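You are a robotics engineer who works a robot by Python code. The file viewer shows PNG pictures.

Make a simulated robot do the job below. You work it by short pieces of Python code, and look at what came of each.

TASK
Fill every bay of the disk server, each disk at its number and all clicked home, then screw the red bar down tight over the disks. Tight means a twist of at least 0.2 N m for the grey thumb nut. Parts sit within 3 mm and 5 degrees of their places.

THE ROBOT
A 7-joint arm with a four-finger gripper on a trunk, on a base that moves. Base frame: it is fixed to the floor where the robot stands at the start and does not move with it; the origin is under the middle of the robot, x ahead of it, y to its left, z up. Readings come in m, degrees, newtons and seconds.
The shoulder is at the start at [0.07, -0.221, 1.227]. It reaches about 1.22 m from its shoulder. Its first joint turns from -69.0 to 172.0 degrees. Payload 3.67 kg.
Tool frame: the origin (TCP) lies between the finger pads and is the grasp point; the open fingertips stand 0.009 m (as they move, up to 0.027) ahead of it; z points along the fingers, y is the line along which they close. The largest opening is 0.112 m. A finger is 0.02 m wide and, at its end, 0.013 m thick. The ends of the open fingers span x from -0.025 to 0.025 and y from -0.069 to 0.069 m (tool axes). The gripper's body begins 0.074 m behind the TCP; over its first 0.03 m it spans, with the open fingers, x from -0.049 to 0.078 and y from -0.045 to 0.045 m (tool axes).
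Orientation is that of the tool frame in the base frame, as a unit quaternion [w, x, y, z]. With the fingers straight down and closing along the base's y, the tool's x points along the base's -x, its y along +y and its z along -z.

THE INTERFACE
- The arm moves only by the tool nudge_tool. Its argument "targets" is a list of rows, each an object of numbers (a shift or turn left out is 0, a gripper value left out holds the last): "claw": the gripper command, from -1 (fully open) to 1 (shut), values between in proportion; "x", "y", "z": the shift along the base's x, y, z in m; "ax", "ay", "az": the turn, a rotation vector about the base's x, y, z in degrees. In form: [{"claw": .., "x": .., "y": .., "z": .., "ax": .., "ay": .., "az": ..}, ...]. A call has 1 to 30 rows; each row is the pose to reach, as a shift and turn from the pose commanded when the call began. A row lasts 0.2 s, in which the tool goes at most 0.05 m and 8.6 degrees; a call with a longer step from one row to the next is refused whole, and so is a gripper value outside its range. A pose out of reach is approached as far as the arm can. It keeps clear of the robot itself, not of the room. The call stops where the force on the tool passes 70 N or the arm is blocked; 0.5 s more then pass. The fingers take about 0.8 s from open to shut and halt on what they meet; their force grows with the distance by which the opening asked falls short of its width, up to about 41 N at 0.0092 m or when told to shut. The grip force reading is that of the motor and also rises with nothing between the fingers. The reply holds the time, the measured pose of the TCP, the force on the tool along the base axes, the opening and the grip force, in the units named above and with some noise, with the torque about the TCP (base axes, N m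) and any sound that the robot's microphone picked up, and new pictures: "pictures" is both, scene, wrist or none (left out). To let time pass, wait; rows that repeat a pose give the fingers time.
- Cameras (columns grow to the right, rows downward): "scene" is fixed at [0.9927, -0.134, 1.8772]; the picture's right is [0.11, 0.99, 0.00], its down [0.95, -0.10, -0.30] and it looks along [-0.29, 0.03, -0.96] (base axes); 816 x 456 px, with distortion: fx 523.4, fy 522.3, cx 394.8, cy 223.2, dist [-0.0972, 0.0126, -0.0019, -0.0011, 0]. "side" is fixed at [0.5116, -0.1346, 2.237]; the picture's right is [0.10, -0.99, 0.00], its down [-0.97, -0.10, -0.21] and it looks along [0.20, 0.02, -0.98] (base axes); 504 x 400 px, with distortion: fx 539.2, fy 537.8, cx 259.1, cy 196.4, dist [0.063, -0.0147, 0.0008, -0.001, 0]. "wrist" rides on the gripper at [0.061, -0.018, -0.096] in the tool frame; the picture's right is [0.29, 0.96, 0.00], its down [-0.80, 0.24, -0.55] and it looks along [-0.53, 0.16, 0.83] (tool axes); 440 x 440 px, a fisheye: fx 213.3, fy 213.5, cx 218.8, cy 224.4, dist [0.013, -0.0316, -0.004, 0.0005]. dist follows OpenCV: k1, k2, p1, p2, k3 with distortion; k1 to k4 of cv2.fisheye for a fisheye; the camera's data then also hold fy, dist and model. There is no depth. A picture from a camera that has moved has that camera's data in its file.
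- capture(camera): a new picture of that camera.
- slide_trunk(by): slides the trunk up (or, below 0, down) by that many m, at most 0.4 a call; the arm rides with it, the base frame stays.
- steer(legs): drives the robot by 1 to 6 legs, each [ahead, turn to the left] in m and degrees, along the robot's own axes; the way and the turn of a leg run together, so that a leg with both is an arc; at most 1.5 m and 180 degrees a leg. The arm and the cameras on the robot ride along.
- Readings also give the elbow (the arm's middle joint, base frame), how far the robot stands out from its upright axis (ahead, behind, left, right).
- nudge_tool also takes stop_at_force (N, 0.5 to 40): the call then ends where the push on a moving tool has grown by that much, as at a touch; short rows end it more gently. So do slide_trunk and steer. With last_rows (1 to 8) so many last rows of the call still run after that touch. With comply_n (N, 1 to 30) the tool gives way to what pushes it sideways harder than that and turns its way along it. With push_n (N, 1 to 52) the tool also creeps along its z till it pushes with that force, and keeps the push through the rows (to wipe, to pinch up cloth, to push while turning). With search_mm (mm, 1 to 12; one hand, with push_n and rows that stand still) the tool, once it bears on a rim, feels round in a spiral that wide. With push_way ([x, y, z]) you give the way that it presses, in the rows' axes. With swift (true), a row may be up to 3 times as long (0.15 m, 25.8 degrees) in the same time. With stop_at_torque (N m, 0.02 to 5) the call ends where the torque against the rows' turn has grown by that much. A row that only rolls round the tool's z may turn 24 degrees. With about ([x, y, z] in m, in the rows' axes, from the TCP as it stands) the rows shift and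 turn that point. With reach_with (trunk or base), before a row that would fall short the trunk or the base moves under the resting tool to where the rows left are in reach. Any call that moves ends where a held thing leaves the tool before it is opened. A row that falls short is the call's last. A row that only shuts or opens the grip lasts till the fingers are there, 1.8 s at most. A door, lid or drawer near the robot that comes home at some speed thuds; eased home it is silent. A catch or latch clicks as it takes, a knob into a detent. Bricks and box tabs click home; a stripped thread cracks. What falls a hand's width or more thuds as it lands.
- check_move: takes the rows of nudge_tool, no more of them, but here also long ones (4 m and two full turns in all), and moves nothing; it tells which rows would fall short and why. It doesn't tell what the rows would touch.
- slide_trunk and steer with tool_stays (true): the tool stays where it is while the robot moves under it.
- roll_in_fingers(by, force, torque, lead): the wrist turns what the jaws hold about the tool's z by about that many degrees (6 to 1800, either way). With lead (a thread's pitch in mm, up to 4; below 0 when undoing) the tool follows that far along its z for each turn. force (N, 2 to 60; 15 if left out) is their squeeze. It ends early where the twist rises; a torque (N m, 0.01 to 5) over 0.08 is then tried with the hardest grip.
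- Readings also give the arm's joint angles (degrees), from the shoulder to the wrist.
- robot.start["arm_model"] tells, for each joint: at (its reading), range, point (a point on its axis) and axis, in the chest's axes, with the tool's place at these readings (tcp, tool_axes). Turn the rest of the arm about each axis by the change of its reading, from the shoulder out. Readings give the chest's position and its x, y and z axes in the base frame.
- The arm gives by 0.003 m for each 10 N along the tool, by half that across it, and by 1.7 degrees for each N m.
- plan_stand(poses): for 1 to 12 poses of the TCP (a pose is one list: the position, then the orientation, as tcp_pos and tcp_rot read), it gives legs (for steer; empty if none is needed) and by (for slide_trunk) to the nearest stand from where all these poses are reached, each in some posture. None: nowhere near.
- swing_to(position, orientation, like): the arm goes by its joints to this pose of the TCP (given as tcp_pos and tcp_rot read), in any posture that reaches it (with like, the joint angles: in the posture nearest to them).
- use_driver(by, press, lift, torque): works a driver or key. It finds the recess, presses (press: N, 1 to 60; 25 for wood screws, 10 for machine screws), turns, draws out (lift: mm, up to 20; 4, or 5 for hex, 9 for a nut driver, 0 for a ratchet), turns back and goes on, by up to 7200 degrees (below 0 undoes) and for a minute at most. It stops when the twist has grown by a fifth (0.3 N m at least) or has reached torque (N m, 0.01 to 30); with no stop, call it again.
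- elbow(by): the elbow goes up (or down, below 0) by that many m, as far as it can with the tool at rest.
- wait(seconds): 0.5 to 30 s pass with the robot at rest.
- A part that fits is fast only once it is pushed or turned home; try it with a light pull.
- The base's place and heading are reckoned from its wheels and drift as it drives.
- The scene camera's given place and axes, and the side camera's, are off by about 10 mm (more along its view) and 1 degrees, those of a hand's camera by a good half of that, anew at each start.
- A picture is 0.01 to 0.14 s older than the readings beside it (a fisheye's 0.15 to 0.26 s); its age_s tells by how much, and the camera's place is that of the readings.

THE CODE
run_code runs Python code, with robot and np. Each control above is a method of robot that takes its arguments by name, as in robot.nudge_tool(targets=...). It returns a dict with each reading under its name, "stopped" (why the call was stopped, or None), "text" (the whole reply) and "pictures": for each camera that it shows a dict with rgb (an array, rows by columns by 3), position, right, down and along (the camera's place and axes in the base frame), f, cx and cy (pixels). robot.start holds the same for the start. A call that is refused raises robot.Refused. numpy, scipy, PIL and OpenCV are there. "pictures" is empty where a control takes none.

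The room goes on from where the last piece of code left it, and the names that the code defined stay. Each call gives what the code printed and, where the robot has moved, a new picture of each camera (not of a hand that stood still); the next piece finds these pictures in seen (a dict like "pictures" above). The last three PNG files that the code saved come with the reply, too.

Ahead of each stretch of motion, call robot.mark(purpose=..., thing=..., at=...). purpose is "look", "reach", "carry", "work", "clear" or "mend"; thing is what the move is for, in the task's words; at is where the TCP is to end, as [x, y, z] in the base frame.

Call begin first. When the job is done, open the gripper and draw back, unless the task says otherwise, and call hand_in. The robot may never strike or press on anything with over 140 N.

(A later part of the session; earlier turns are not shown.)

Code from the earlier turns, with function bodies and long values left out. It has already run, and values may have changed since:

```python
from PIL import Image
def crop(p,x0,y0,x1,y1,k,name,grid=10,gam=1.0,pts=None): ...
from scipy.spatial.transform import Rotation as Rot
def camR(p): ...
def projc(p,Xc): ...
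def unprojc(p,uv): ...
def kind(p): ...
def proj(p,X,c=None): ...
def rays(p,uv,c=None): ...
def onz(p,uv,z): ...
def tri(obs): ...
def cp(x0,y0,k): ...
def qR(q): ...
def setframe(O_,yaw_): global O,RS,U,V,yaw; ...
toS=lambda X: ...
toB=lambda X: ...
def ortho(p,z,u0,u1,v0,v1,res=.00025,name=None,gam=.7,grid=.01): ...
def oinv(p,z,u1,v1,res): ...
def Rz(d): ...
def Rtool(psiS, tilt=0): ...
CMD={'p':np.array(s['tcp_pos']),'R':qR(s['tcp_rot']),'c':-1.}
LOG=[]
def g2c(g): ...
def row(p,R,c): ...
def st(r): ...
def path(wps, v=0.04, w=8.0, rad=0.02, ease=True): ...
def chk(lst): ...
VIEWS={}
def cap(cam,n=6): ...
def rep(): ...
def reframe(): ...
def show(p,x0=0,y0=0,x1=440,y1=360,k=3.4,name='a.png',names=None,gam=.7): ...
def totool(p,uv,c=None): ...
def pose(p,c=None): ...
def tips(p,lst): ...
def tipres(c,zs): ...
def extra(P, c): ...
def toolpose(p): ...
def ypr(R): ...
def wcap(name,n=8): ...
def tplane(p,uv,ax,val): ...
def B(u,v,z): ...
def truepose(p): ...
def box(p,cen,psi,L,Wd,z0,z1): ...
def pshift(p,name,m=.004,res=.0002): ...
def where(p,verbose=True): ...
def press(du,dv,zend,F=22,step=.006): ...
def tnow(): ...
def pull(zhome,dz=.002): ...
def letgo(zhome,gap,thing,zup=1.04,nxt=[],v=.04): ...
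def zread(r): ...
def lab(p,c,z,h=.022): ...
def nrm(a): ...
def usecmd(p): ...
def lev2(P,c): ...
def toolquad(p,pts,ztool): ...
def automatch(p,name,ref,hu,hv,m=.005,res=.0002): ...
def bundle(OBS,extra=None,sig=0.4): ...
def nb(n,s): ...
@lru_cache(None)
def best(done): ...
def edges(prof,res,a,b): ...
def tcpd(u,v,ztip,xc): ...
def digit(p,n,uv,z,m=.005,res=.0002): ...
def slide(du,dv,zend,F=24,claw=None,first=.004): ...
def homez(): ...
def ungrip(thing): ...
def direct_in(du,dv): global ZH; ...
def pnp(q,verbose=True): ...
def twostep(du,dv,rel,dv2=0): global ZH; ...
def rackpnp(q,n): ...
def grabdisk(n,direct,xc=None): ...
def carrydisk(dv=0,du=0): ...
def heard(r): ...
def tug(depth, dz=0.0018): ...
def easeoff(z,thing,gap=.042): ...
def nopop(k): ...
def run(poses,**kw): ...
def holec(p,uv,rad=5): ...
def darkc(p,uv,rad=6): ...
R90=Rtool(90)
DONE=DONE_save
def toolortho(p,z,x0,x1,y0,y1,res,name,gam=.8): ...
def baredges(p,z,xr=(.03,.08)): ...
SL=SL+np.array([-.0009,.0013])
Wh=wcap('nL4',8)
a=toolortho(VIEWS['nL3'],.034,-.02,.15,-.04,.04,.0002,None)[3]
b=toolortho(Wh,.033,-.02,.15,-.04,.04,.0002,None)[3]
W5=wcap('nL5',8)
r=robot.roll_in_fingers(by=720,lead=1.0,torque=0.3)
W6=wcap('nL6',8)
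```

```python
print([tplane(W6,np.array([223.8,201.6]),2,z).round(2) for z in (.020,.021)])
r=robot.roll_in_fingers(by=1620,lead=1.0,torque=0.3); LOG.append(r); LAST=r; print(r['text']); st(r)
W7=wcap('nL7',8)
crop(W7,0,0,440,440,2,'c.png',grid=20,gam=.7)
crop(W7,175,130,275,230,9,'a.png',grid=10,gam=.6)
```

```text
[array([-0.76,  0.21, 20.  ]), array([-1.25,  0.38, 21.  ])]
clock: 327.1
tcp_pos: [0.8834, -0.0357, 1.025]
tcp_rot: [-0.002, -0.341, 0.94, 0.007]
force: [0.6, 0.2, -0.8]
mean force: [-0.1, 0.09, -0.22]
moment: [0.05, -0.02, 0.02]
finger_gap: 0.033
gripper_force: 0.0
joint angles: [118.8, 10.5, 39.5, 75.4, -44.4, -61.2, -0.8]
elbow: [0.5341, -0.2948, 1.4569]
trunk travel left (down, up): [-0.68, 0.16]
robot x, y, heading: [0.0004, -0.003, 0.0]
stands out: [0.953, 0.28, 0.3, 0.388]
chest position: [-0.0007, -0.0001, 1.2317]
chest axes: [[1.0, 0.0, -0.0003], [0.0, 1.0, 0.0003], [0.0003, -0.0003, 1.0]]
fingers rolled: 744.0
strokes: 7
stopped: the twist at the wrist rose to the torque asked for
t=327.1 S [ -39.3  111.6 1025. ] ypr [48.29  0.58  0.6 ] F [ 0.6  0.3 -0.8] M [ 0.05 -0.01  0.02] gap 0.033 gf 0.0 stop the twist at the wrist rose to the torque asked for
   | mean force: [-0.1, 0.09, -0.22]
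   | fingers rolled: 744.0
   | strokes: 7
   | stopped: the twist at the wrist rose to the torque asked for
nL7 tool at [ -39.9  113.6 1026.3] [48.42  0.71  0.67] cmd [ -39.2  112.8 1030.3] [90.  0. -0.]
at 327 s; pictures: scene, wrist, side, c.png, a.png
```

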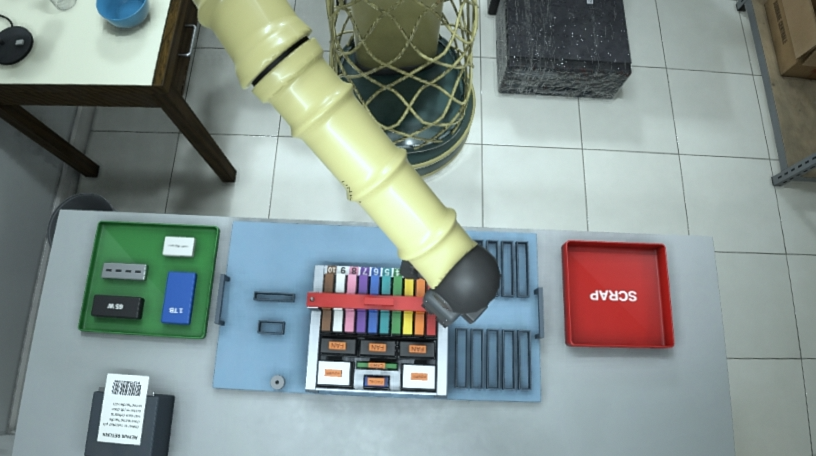

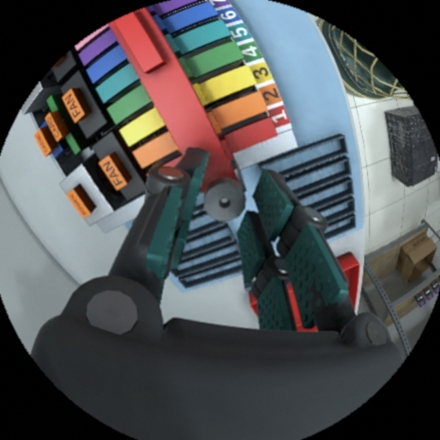

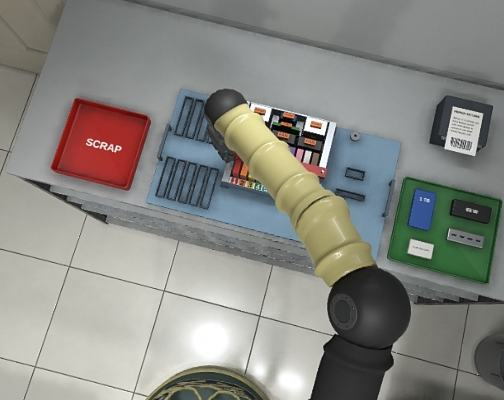

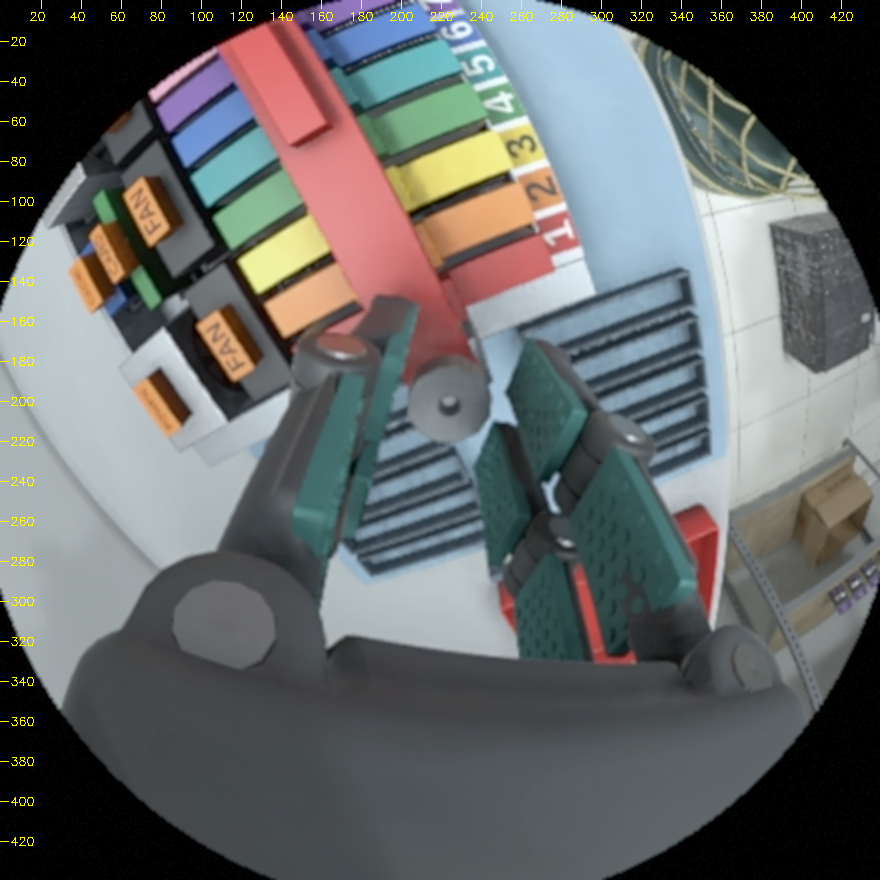

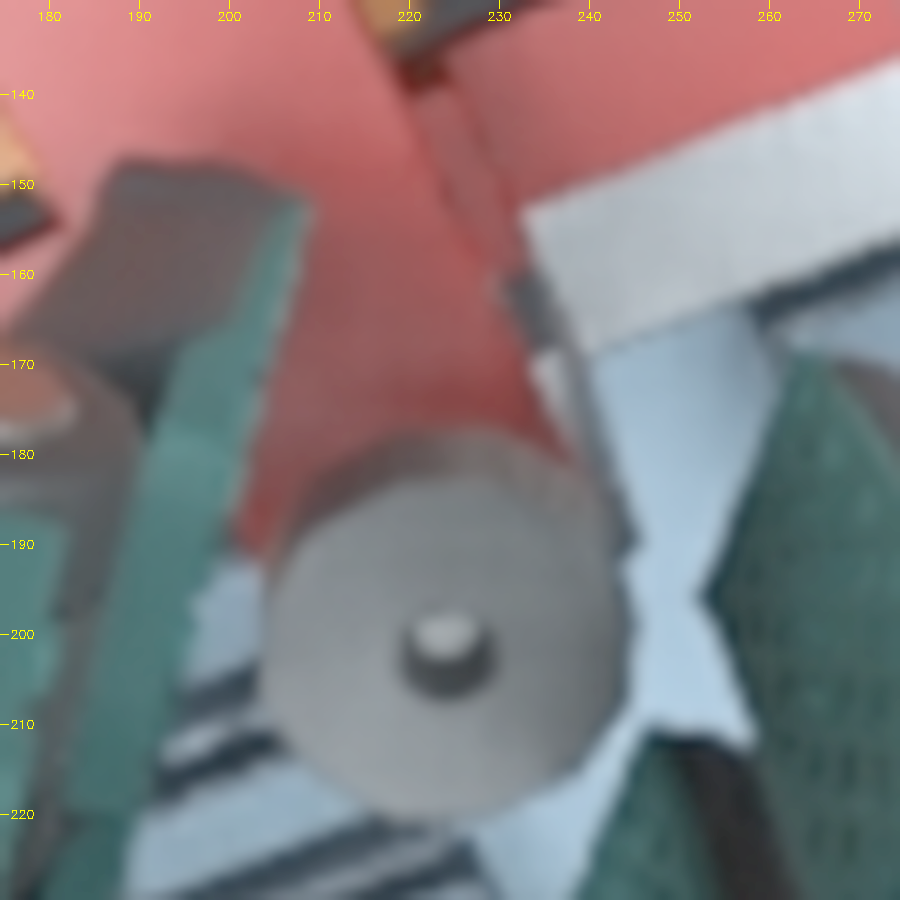

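```python
from scipy.ndimage import map_coordinates
def toolproj(p,Xt):
    p2=dict(p); p2.pop('dc',None); return proj(p2,p['tcp']+np.atleast_2d(Xt)@p['Rt'].T)
def ngon(x,y,z,Rr,ph,n=12,m=8):
    a=np.radians(ph+30*np.arange(n+1)); V=np.c_[x+Rr*np.cos(a),y+Rr*np.sin(a),np.full(n+1,z)]
    f=(np.arange(m)+.5)/m; Pp=(V[:-1,None]*(1-f[None,:,None])+V[1:,None]*f[None,:,None]).reshape(-1,3)
    an=np.repeat(a[:-1]+np.radians(15),m); return Pp,np.c_[np.cos(an),np.sin(an),0*an]
def fitnut(p,z,x0=0,y0=0,mask=None):
    im=p['rgb'].astype(float)
    def score(v):
        Pp,N=ngon(v[0]/1000,v[1]/1000,z,v[2]/1000,v[3])
        if mask is not None: k=mask(Pp); Pp,N=Pp[k],N[k]
        a=toolproj(p,Pp+N*.0004); b=toolproj(p,Pp-N*.0004)
        d=np.array([map_coordinates(im[...,c],a.T[::-1],order=3)-map_coordinates(im[...,c],b.T[::-1],order=3) for c in range(3)])
        return -np.mean(np.sqrt(np.linalg.norm(d,axis=0)+1))
    from scipy.optimize import minimize
    best=min((minimize(score,[x0,y0,12.7,ph],method='Nelder-Mead',options=dict(xatol=.01,fatol=1e-4,initial_simplex=np.array([x0,y0,12.7,ph])+np.r_[np.zeros((1,4)),np.diag([.5,.5,.3,4])])) for ph in (0,10,20)),key=lambda r:r.fun)
    return best.x,best.fun
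print('nL0',fitnut(VIEWS['nL0'],.0505,2.7,-.4))
print('nL1',fitnut(VIEWS['nL1'],.0205,0,0,lambda P_:P_[:,1]>-.007))
print('nL6',fitnut(W6,.0205,-1,.3))
print('nL7',fitnut(W7,.0205,-1.5,.5))
ims=[]
for p in (W5,W6,W7):
    ims.append(toolortho(p,.0205,-.008,.008,-.008,.008,.00004,None,gam=.6)[3])
Image.fromarray(np.hstack(ims)).save('a.png')
CMD_keep=dict(CMD)
DONE_save=DONE; DONE=[]; q,dt,dr=pnp(W7); DONE=DONE_save
for z in (1.002,1.004,1.005,1.006,1.008): print(z,(toS(onz(q,np.array([[224.3,202.4]]),z)[0])*1000).round(1),(toS(onz(q,np.array([[224.0,199.6]]),z)[0])*1000).round(1))
```

```text
nL0 (array([ 2.2769, -0.1652, 13.0584, 12.4842]), np.float64(-5.013054617919628))
nL1 (array([-0.3675,  0.3152, 13.0877, 14.4145]), np.float64(-5.72846337950363))
nL6 (array([-1.3886,  0.3829, 12.9263, 30.1119]), np.float64(-5.217148120931045))
nL7 (array([-1.6779,  0.7612, 13.121 , 26.4131]), np.float64(-6.330235113278765))
labels ['lab2', 'lab1'] true-cmd [ 0.4 -1.7 -0.5] [-0.16 -0.04 -0.01] res [ 0.2 -0.1 -0.2  0.1]
1.002 [ -38.7  115.3 1002. ] [ -39.3  113.4 1002. ]
1.004 [ -39.   114.3 1004. ] [ -39.7  112.5 1004. ]
1.005 [ -39.2  113.8 1005. ] [ -39.8  112.  1005. ]
1.006 [ -39.4  113.3 1006. ] [ -40.   111.5 1006. ]
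1.008 [ -39.8  112.3 1008. ] [ -40.4  110.5 1008. ]
at 327 s; pictures: a.png
```

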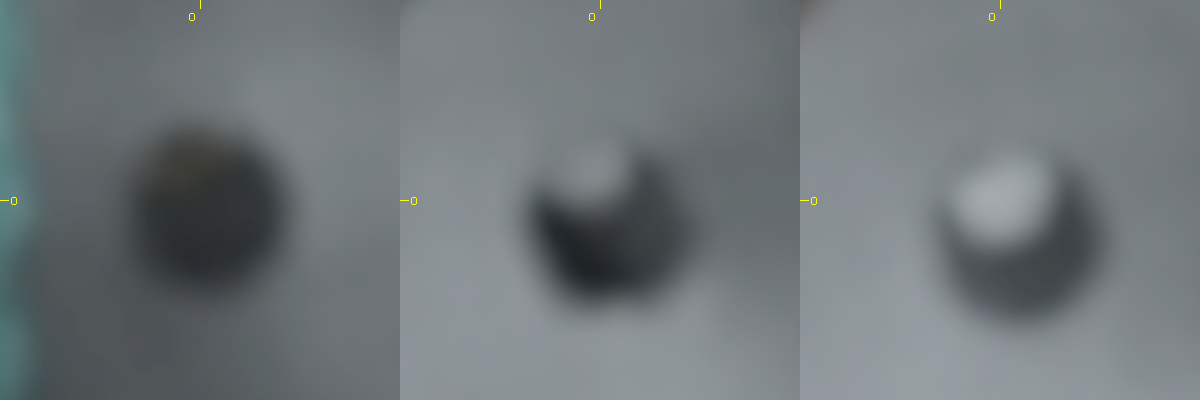

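```python
CMD.update(p=B(-.0393,.1124,1.025),R=Rtool(48.3),c=g2c(.033))
print(chk([(B(-.039,.112,1.06),Rtool(48.3)),(B(.1002,-.178,1.05),R90),(B(.1002,-.178,.925),R90),(B(-.0394,-.1123,1.07),R90),(B(-.0394,-.1123,1.02),R90)]))
robot.mark(purpose='clear',thing='left thumb nut',at=B(-.0393,.1124,1.055).tolist())
r=run([(B(-.0393,.1124,1.035),CMD['R'],g2c(.036)),(B(-.0393,.1124,1.055),CMD['R'],g2c(.036))]); print(heard(r))
robot.mark(purpose='reach',thing='right thumb nut',at=B(.1002,-.178,.925).tolist())
r=run(path([(B(-.02,.07,1.075),Rtool(55),g2c(.036)),(B(.097,-.170,1.055),R90,g2c(.036)),(B(.1002,-.178,.955),R90,g2c(.036))],v=.042)); print(heard(r)); print(r['text'])
Wn=wcap('nR0',8); Sc,_=cap('scene',8); Sd,_=cap('side',8)
crop(Wn,0,0,440,440,2,'c.png',grid=20,gam=.7)
crop(Sc,290,260,470,340,6,'a.png',grid=10,gam=.8)
crop(Wn,180,130,280,230,9,'b.png',grid=10,gam=.8)
```

```text
every row is in reach
t=328.6 S [ -40.9  112.9 1054.9] ypr [48.29  0.58  0.6 ] F [-0.1  0.1  1.5] M [-0.02  0.01 -0.01] gap 0.0357 gf 0.1 stop None
   | joints allow a turn about the tool's z of: [210.0, -180.0]
[]
t=332.0 S [  98.4 -177.6  955.5] ypr [90.39  0.89  0.01] F [-0.1  0.4 -0.3] M [-0.01 -0.    0.  ] gap 0.0357 gf 0.0 stop None
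   | joints allow a turn about the tool's z of: [270.0, -110.0]
[]
clock: 332.0
tcp_pos: [0.9773, -0.342, 0.9555]
tcp_rot: [-0.005, -0.656, 0.755, 0.006]
force: [0.0, 0.4, -0.3]
moment: [-0.01, 0.0, 0.0]
finger_gap: 0.0357
gripper_force: 0.0
joint angles: [105.5, 26.6, 43.3, 54.9, -53.2, -69.2, -66.8]
elbow: [0.5359, -0.4326, 1.3373]
joints allow a turn about the tool's z of: [270.0, -110.0]
trunk travel left (down, up): [-0.68, 0.16]
robot x, y, heading: [0.0004, -0.003, 0.0]
stands out: [1.04, 0.28, 0.3, 0.526]
chest position: [-0.0006, -0.0005, 1.2322]
chest axes: [[1.0, 0.0, -0.0003], [0.0, 1.0, 0.0006], [0.0003, -0.0006, 1.0]]
nR0 tool at [  98.8 -176.2  955.8] [90.34  0.94  0.11] cmd [ 100.2 -178.   955. ] [90.  0. -0.]
at 332 s; pictures: scene, wrist, side, c.png, a.png, b.png
```

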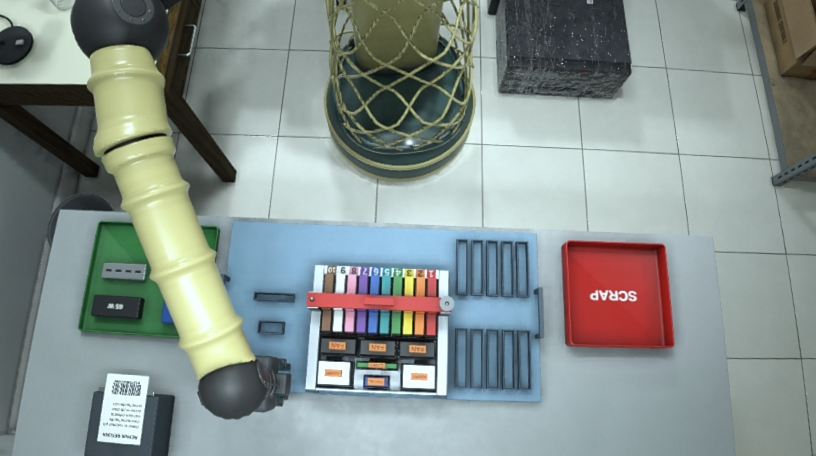

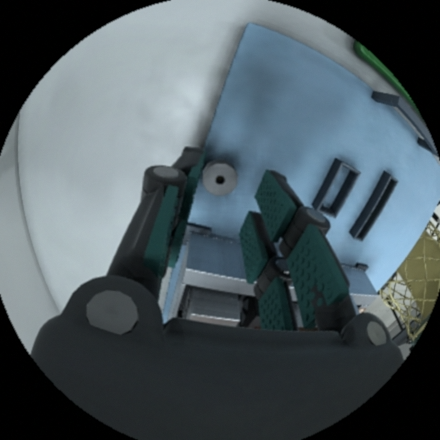

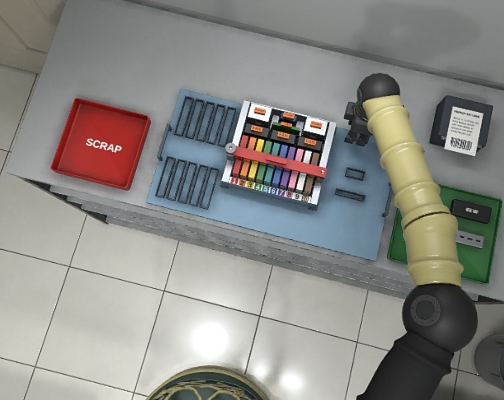

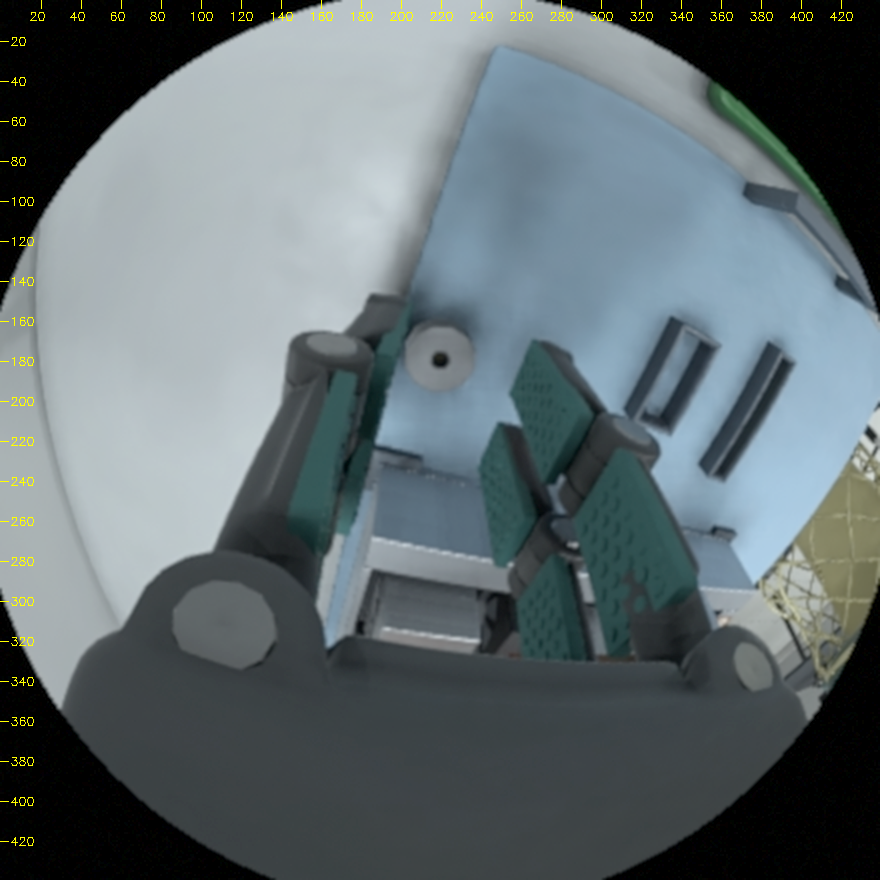

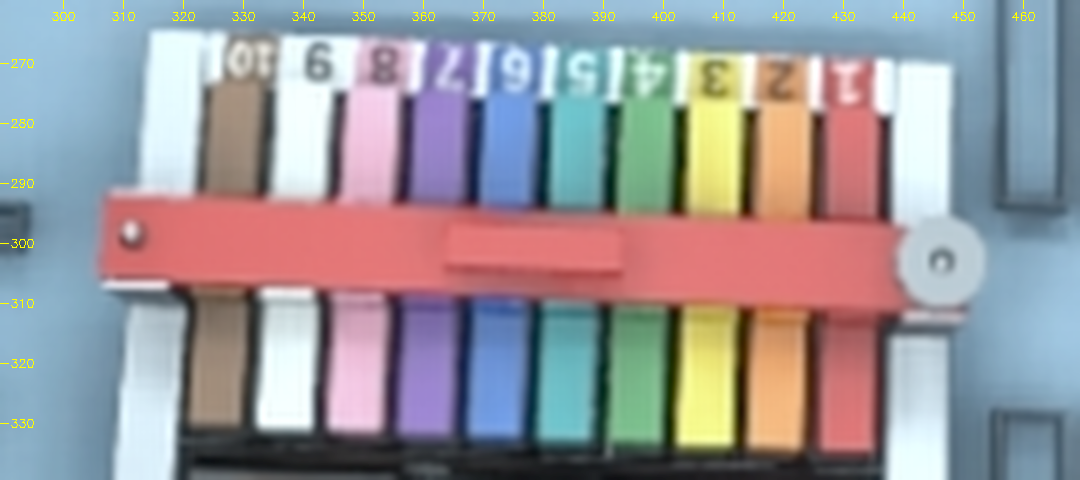

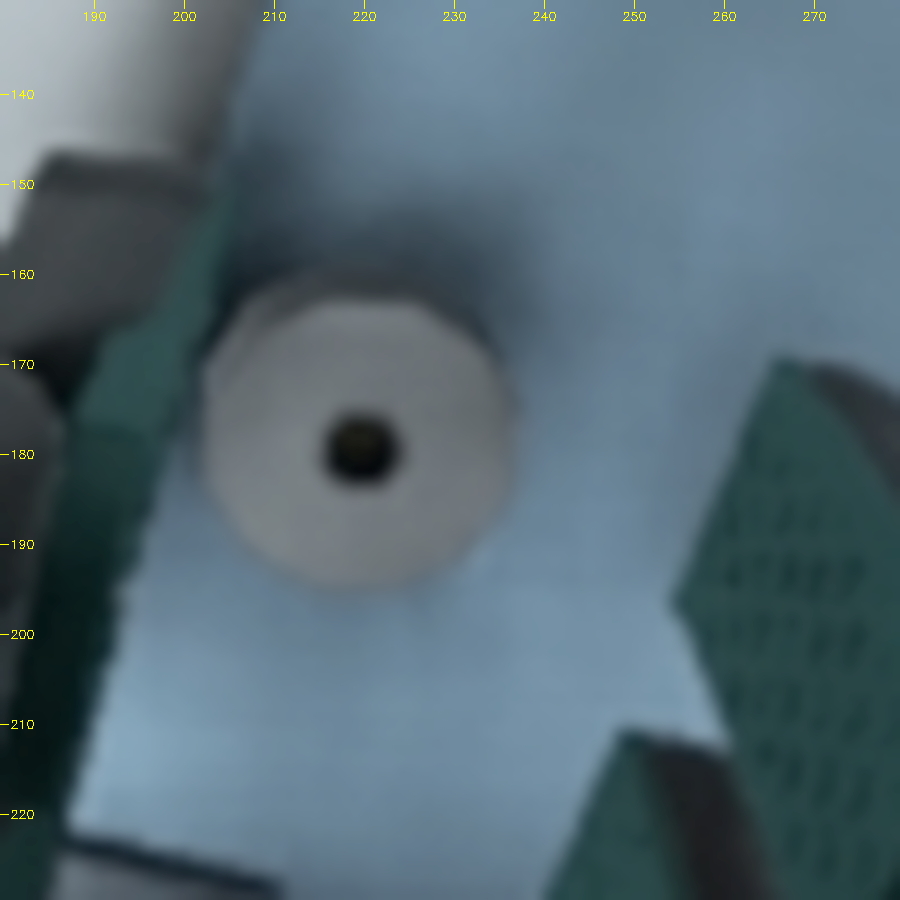

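```python
def discc(p,uv,rad,lum=True):
    # centre of the grey nut top against red/blue surroundings, by circle fit on colour edges
    from scipy.optimize import minimize
    im=p['rgb'].astype(float); a=np.radians(np.arange(0,360,10)); d=np.c_[np.cos(a),np.sin(a)]
    def sc(v):
        A=v[:2]+d*(v[2]+.5); Bq=v[:2]+d*(v[2]-.5)
        e=np.array([map_coordinates(im[...,c],A.T[::-1],order=3)-map_coordinates(im[...,c],Bq.T[::-1],order=3) for c in range(3)])
        return -np.mean(np.sqrt(np.linalg.norm(e,axis=0)+1))
    return minimize(sc,[*uv,rad],method='Nelder-Mead',options=dict(initial_simplex=np.array([*uv,rad])+np.r_[np.zeros((1,3)),np.eye(3)*.5])).x
a=discc(Sc,(446,302.7),7.5); b=discc(Sd,(230.5,148.3),5.4); print(a,b)
X,res=tri([(Sc,a[:2]),(Sd,b[:2])]); print(toS(X)*1000,res)
c=darkc(Wn,(219.7,179.3),7); print(c,[tplane(Wn,c,2,z).round(2) for z in (.049,.050,.051)],fitnut(Wn,.050,2.5,-3.5))
print((toS(onz(Wn,c[None],.9055)[0])*1000).round(1))
crop(Sd,215,135,250,165,24,'a.png',grid=5)
```

```text
[446.5042 302.9924   7.4424] [230.1705 147.3455   5.154 ]
[ -39.7299  113.4437 1005.8632] [-0.0303  0.0018 -0.0427 -0.0085]
[219.7789 179.6262] [array([ 1.11, -2.78, 49.  ]), array([ 0.73, -2.66, 50.  ]), array([ 0.35, -2.54, 51.  ])] (array([ 2.4876, -3.1442, 13.6154,  4.8523]), np.float64(-3.717707937836655))
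[ 100.6 -176.7  905.5]
at 332 s; pictures: a.png
```

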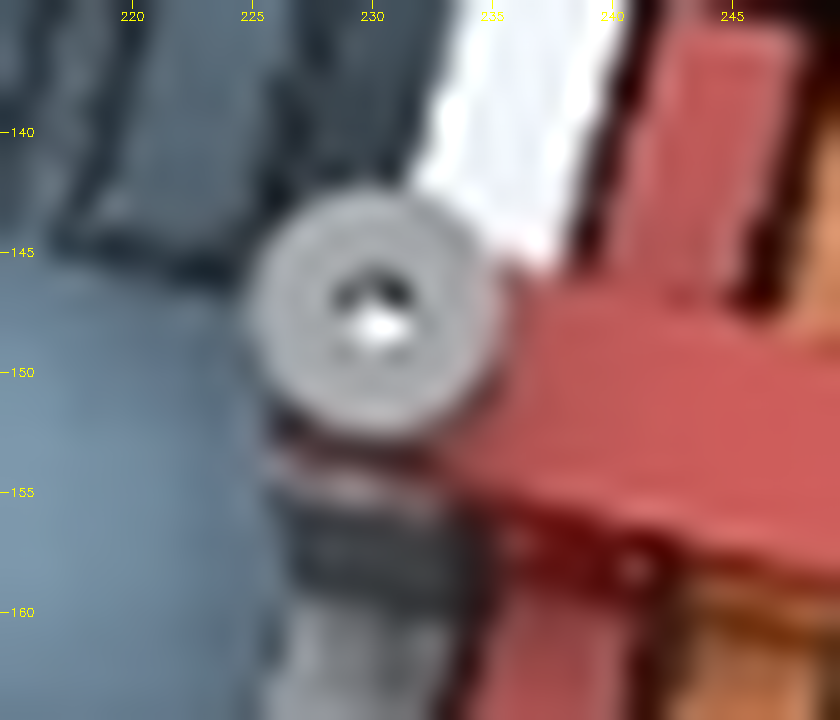

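```python
p=VIEWS['nL0']
def onv(p,uv,v):
    t,d=rays(p,np.array([uv],float)); ts=toS(t); ds=d[0]@RS; return (ts+ds*(v-ts[1])/ds[1])*1000
for nm,uv in [('bar top near',(8.3,195.3)),('bar bot near',(15.7,188.3)),('bar top far',(17,234)),('bar bot far',(22.5,229)),('post top near',(17,183.5)),('post top far',(25.5,229.5)),('post foot near',(62.5,154.5)),('post foot far',(64,192.5))]:
    print(nm,onv(p,uv,.1213).round(1))
# the server's foot against the mat
crop(p,60,50,130,130,11,'a.png',grid=10,gam=.7)
crop(Wn,175,210,255,290,11,'b.png',grid=10,gam=.7)
# bar hole wall in the hover picture
pb=VIEWS['bar2']
print(tplane(pb,np.array([285.6,23.7]),0,.1163),tplane(pb,np.array([282.3,26.6]),0,.1163))
```

```text
bar top near [-50.8 121.3 991.6]
bar bot near [-51.2 121.3 985.2]
bar top far [-27.5 121.3 992. ]
bar bot far [-26.9 121.3 986.5]
post top near [-53.1 121.3 983.7]
post top far [-24.9 121.3 984.2]
post foot near [-52.7 121.3 940. ]
post foot far [-24.9 121.3 939.9]
[116.3      1.1183  29.9537] [116.3      1.0375  36.9942]
at 332 s; pictures: a.png, b.png
```

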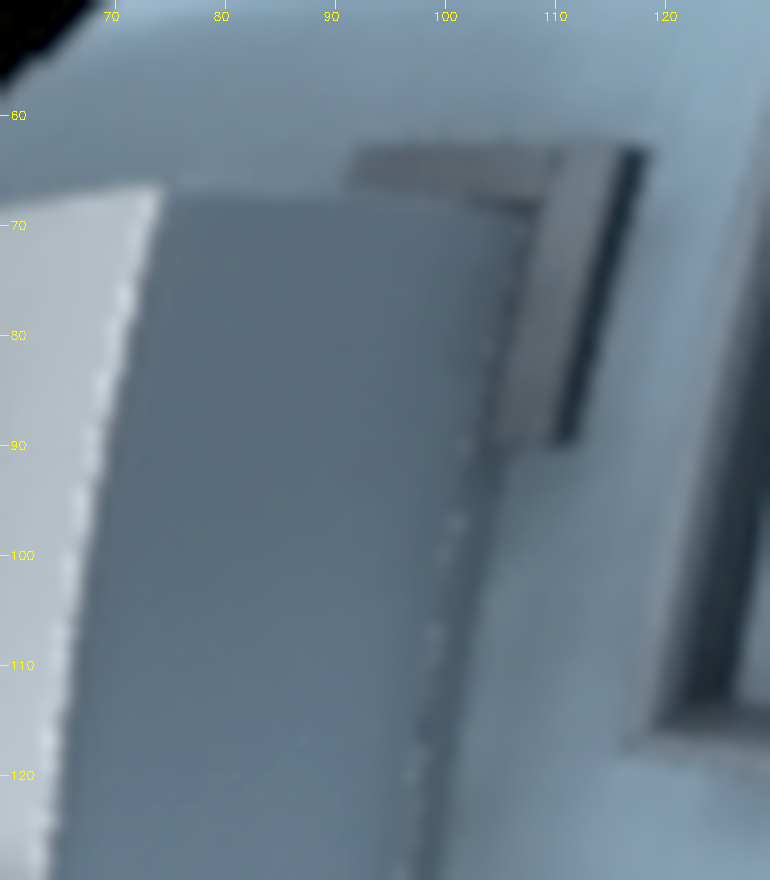

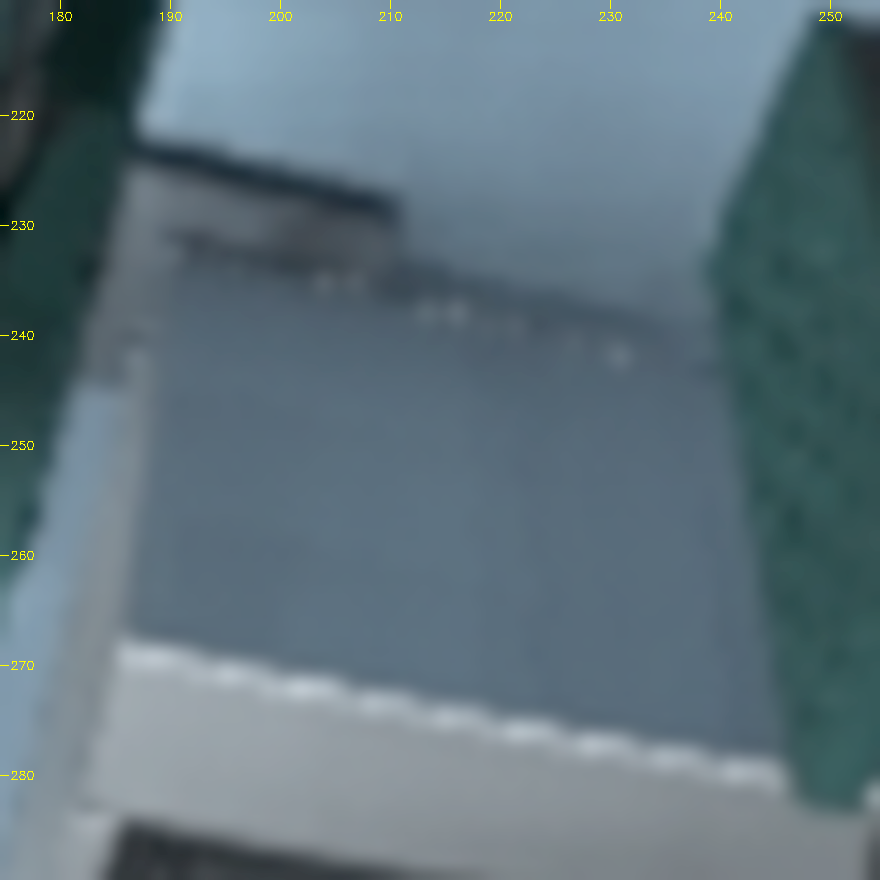

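```python
def qR(r): 
    w,x,y,z=r['tcp_rot']; return Rot.from_quat([x,y,z,w]).as_matrix()
Rm=Rot.from_matrix([qR(LAST),Wn['Rt']]).mean().as_matrix()
Rm=Rot.from_matrix([Rm,Rm,Rm,R90]).mean().as_matrix() if False else Rm
CMD.update(p=B(.0986,-.1769,.9553),R=Rm)
NR=np.array([.0986+.0021,-.1769-.0005])
g=B(*NR,.9255)
r=run([(B(*NR,.945),R90,g2c(.036)),(B(*NR,.934),R90,g2c(.036)),(g,R90,g2c(.036))])
Wq=wcap('nR0b',4); c=darkc(Wq,(224.5,200.4),8); print(c,tplane(Wq,c,2,.0205))
r=run([(g,R90,1)]); print(heard(r))
Wg=wcap('nR1',6); c=darkc(Wg,(224.5,200.4),8); print(c,tplane(Wg,c,2,.0205))
crop(Wg,175,145,275,245,9,'a.png',grid=10,gam=.6)
```

```text
Traceback (most recent call last):
  File "code72", line 4, in run
    r=run0(poses,**kw)
  File "code49", line 16, in run
    st(r); return r
    ~~^^^
  File "code10", line 14, in st
    p=np.array(r['tcp_pos']);R=qR(r['tcp_rot'])
                               ~~^^^^^^^^^^^^^^
  File "code104", line 2, in qR
    w,x,y,z=r['tcp_rot']; return Rot.from_quat([x,y,z,w]).as_matrix()
            ~^^^^^^^^^^^
TypeError: list indices must be integers or slices, not str
at 333 s; pictures: scene, wrist, side
```

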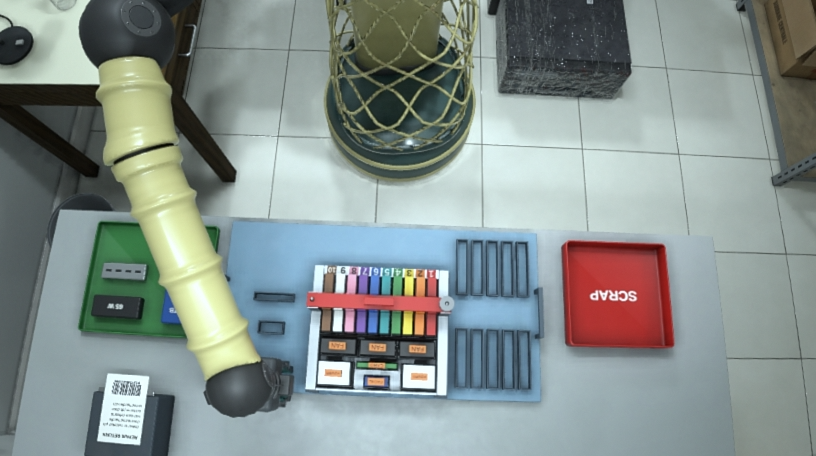

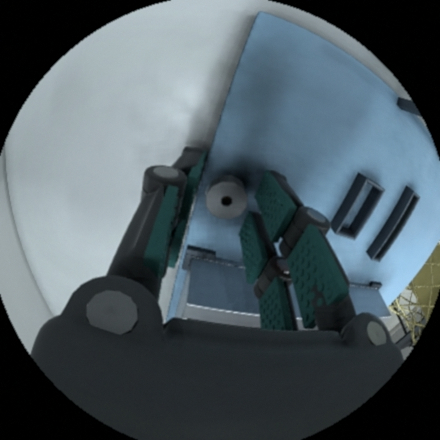

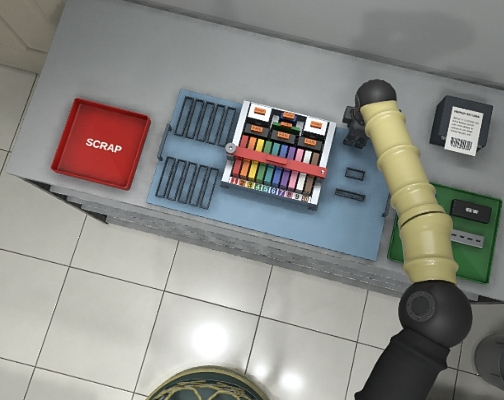

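```python
def qR(q):
    w,x,y,z=q; return Rot.from_quat([x,y,z,w]).as_matrix()
st(LAST); print(toS(CMD['p']),ypr(CMD['R']))
Wq=wcap('nR0b',4); c=darkc(Wq,(226.5,200.4),8); print(c,tplane(Wq,c,2,.0205))
r=run([(g,R90,1)]); print(heard(r))
Wg=wcap('nR1',6); c=darkc(Wg,(224.5,200.4),8); print(c,tplane(Wg,c,2,.0205))
crop(Wg,175,145,275,245,9,'a.png',grid=10,gam=.6)
```

```text
t=333.1 S [ 102.5 -177.3  925.2] ypr [89.82  0.09  0.08] F [-0.2  0.2  0.2] M [-0.    0.01  0.04] gap 0.0357 gf 0.2 stop None
   | joints allow a turn about the tool's z of: [270.0, -110.0]
[ 0.1007 -0.1774  0.9255] [90.  0. -0.]
nR0b tool at [ 101.2 -177.7  925.7] [89.72  0.1   0.01] cmd [ 100.7 -177.4  925.5] [90.  0. -0.]
[226.3056 200.6126] [ 0.0697  1.5371 20.5   ]
t=333.6 S [ 102.  -177.7  924.9] ypr [89.82  0.09  0.08] F [ 0.2 -0.2 -0.2] M [ 0.02 -0.05 -0.02] gap 0.0221 gf 41.3 stop None
   | mean force: [-0.09, -0.32, -0.05]
   | joints allow a turn about the tool's z of: [270.0, -110.0]
[]
nR1 tool at [ 101.4 -176.9  926.4] [89.75  0.02  0.18] cmd [ 100.7 -177.4  925.5] [90.  0. -0.]
[224.522  201.1236] [-0.5695  0.6163 20.5   ]
at 334 s; pictures: scene, wrist, side, a.png
```

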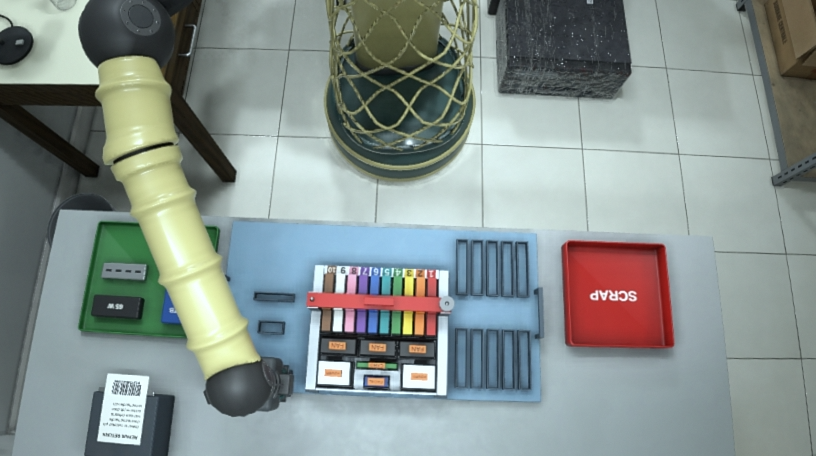

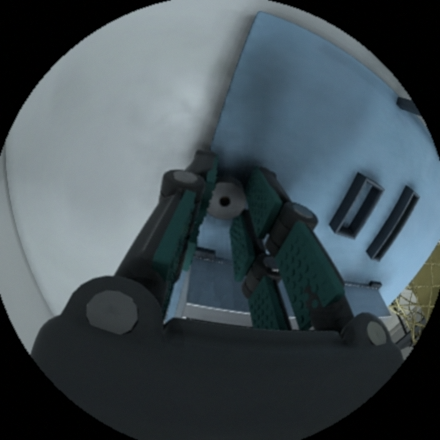

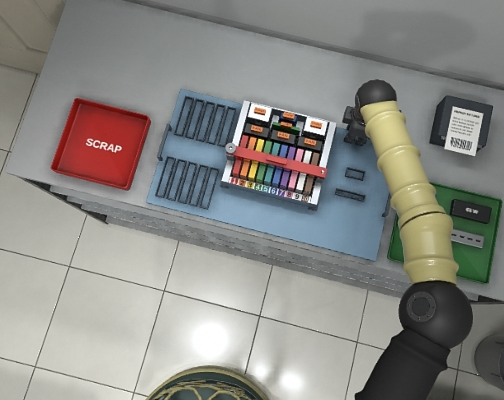

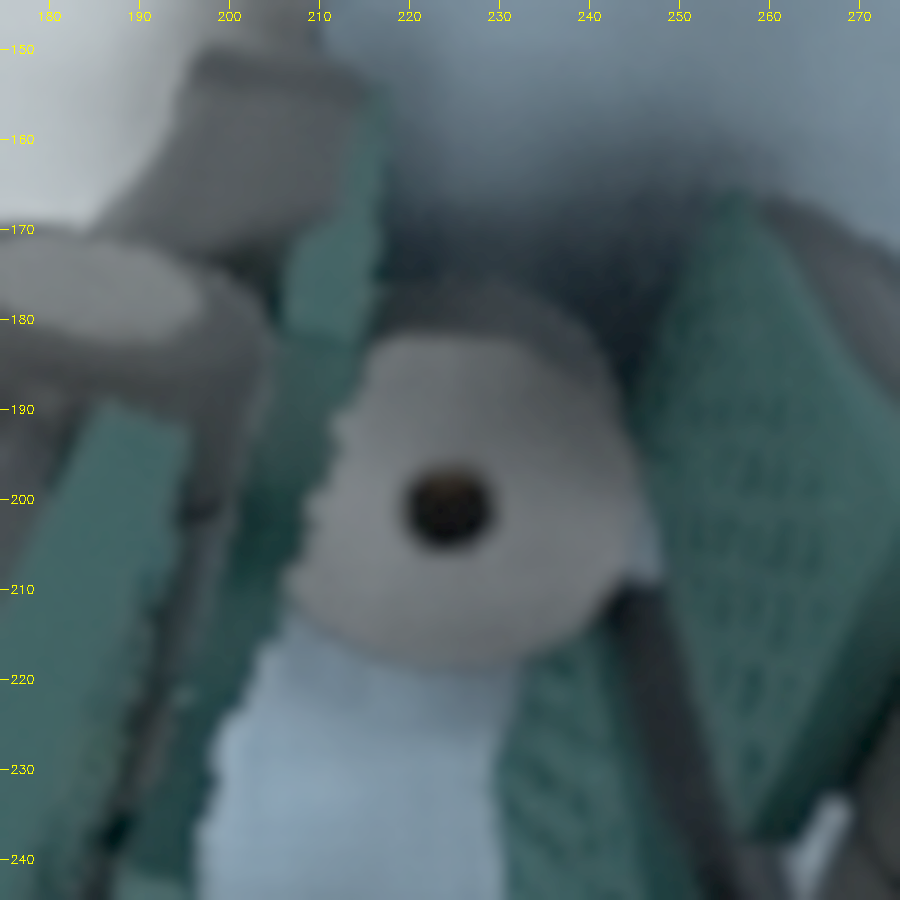

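```python
SR=np.array([-.0394,-.1123])
robot.mark(purpose='carry',thing='right thumb nut',at=B(*SR,1.030).tolist())
r=run(path([(B(*NR,.965),R90,1),(B(.06,-.165,1.06),R90,1),(B(-.03,-.117,1.085),R90,1),(B(*SR,1.072),R90,1)],v=.04)); print(heard(r))
Wh=wcap('nR2',8)
crop(Wh,0,0,440,440,2,'c.png',grid=20,gam=.7)
crop(Wh,195,140,255,200,15,'a.png',grid=5,gam=.8)
```

```text
t=335.6 S [ -37.4 -112.1 1070.6] ypr [89.65  0.09  0.08] F [ 0.2 -0.3 -0.6] M [ 0.    0.04 -0.01] gap 0.0221 gf 40.6 stop None
   | joints allow a turn about the tool's z of: [280.0, -130.0]
[]
nR2 tool at [ -39.  -112.2 1072.7] [89.82  0.08  0.16] cmd [ -39.4 -112.3 1072. ] [90.  0. -0.]
at 336 s; pictures: scene, wrist, side, c.png, a.png
```

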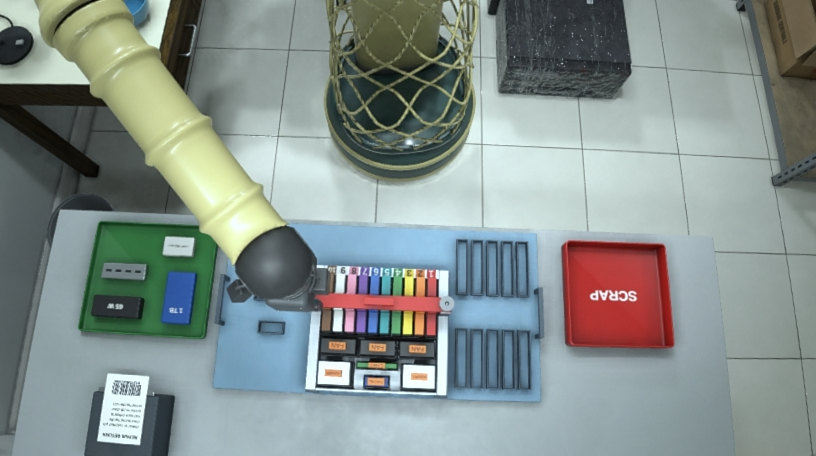

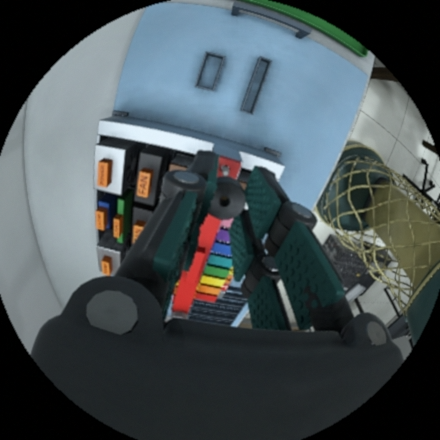

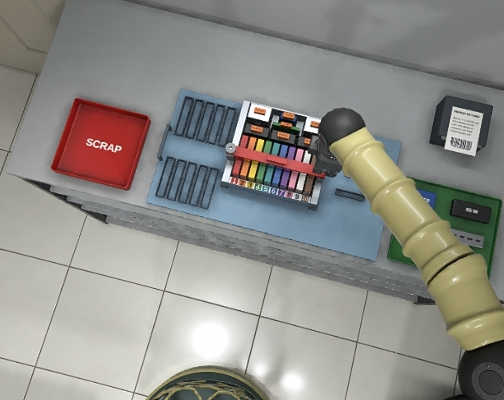

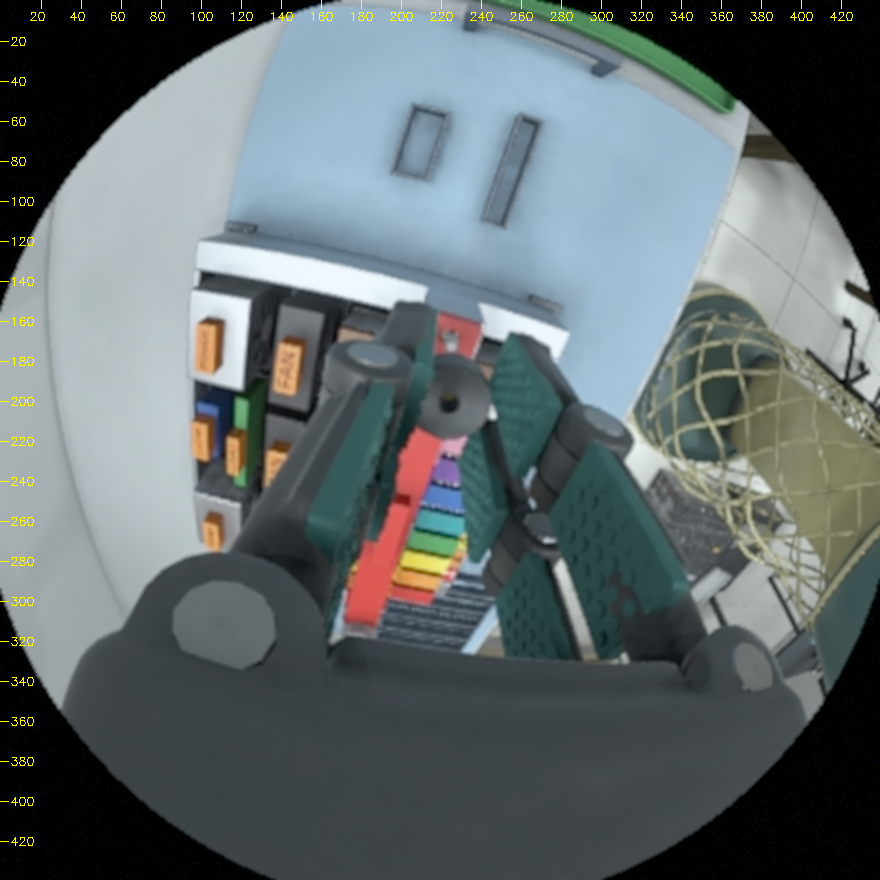

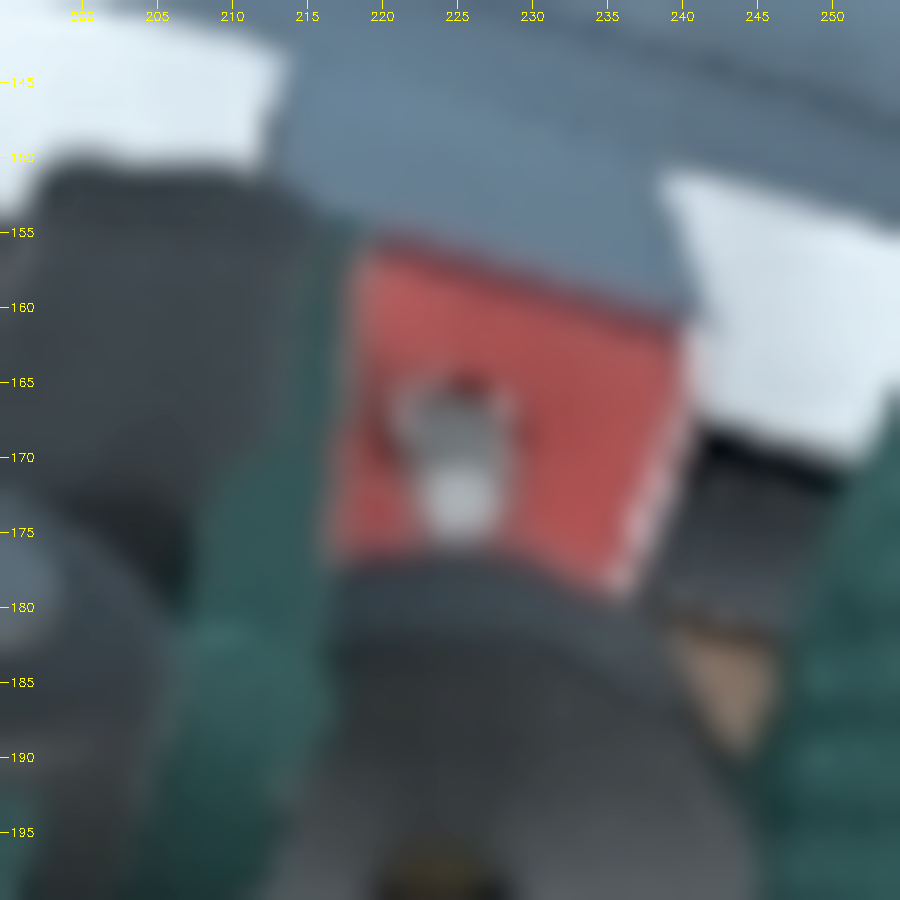

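```python
WR2=Wh
for z in (.069,.070,.071): print(z,tplane(Wh,np.array([225.3,173.2]),2,z).round(2),tplane(Wh,np.array([240.3,162.3]),2,z+.0105).round(2))
s=tplane(Wh,np.array([225.3,173.2]),2,.070)[:2]-np.array([-.1,.45])
d=(R90@np.r_[s/1000,0])@RS; print(d*1000)
SR=SR+d[:2]
r=run([(B(*SR,1.060),R90,1),(B(*SR,1.046),R90,1),(B(*SR,1.039),R90,1)])
WR3=wcap('nR3',8)
a=toolortho(WR2,.0805,-.1,.03,-.04,.04,.000167,None)[3]; b=toolortho(WR3,.0475,-.1,.03,-.04,.04,.000167,None)[3]
Image.fromarray(np.hstack([a,b])).save('a.png')
crop(WR3,195,140,255,200,15,'b.png',grid=5,gam=.8)
```

```text
0.069 [ 0.18  2.19 69.  ] [ 9.75 12.66 79.5 ]
0.07 [-0.16  2.32 70.  ] [ 9.49 12.85 80.5 ]
0.071 [-0.5   2.45 71.  ] [ 9.23 13.03 81.5 ]
[-1.8713  0.0607  0.    ]
t=336.6 S [ -39.4 -112.1 1040.7] ypr [89.65  0.17  0.15] F [-0.3 -0.1 -1.2] M [-0.01 -0.    0.01] gap 0.0221 gf 40.7 stop None
   | joints allow a turn about the tool's z of: [280.0, -130.0]
nR3 tool at [ -40.5 -110.5 1040.4] [89.84  0.08  0.21] cmd [ -41.3 -112.2 1039. ] [90.  0. -0.]
at 337 s; pictures: scene, wrist, side, a.png, b.png
```

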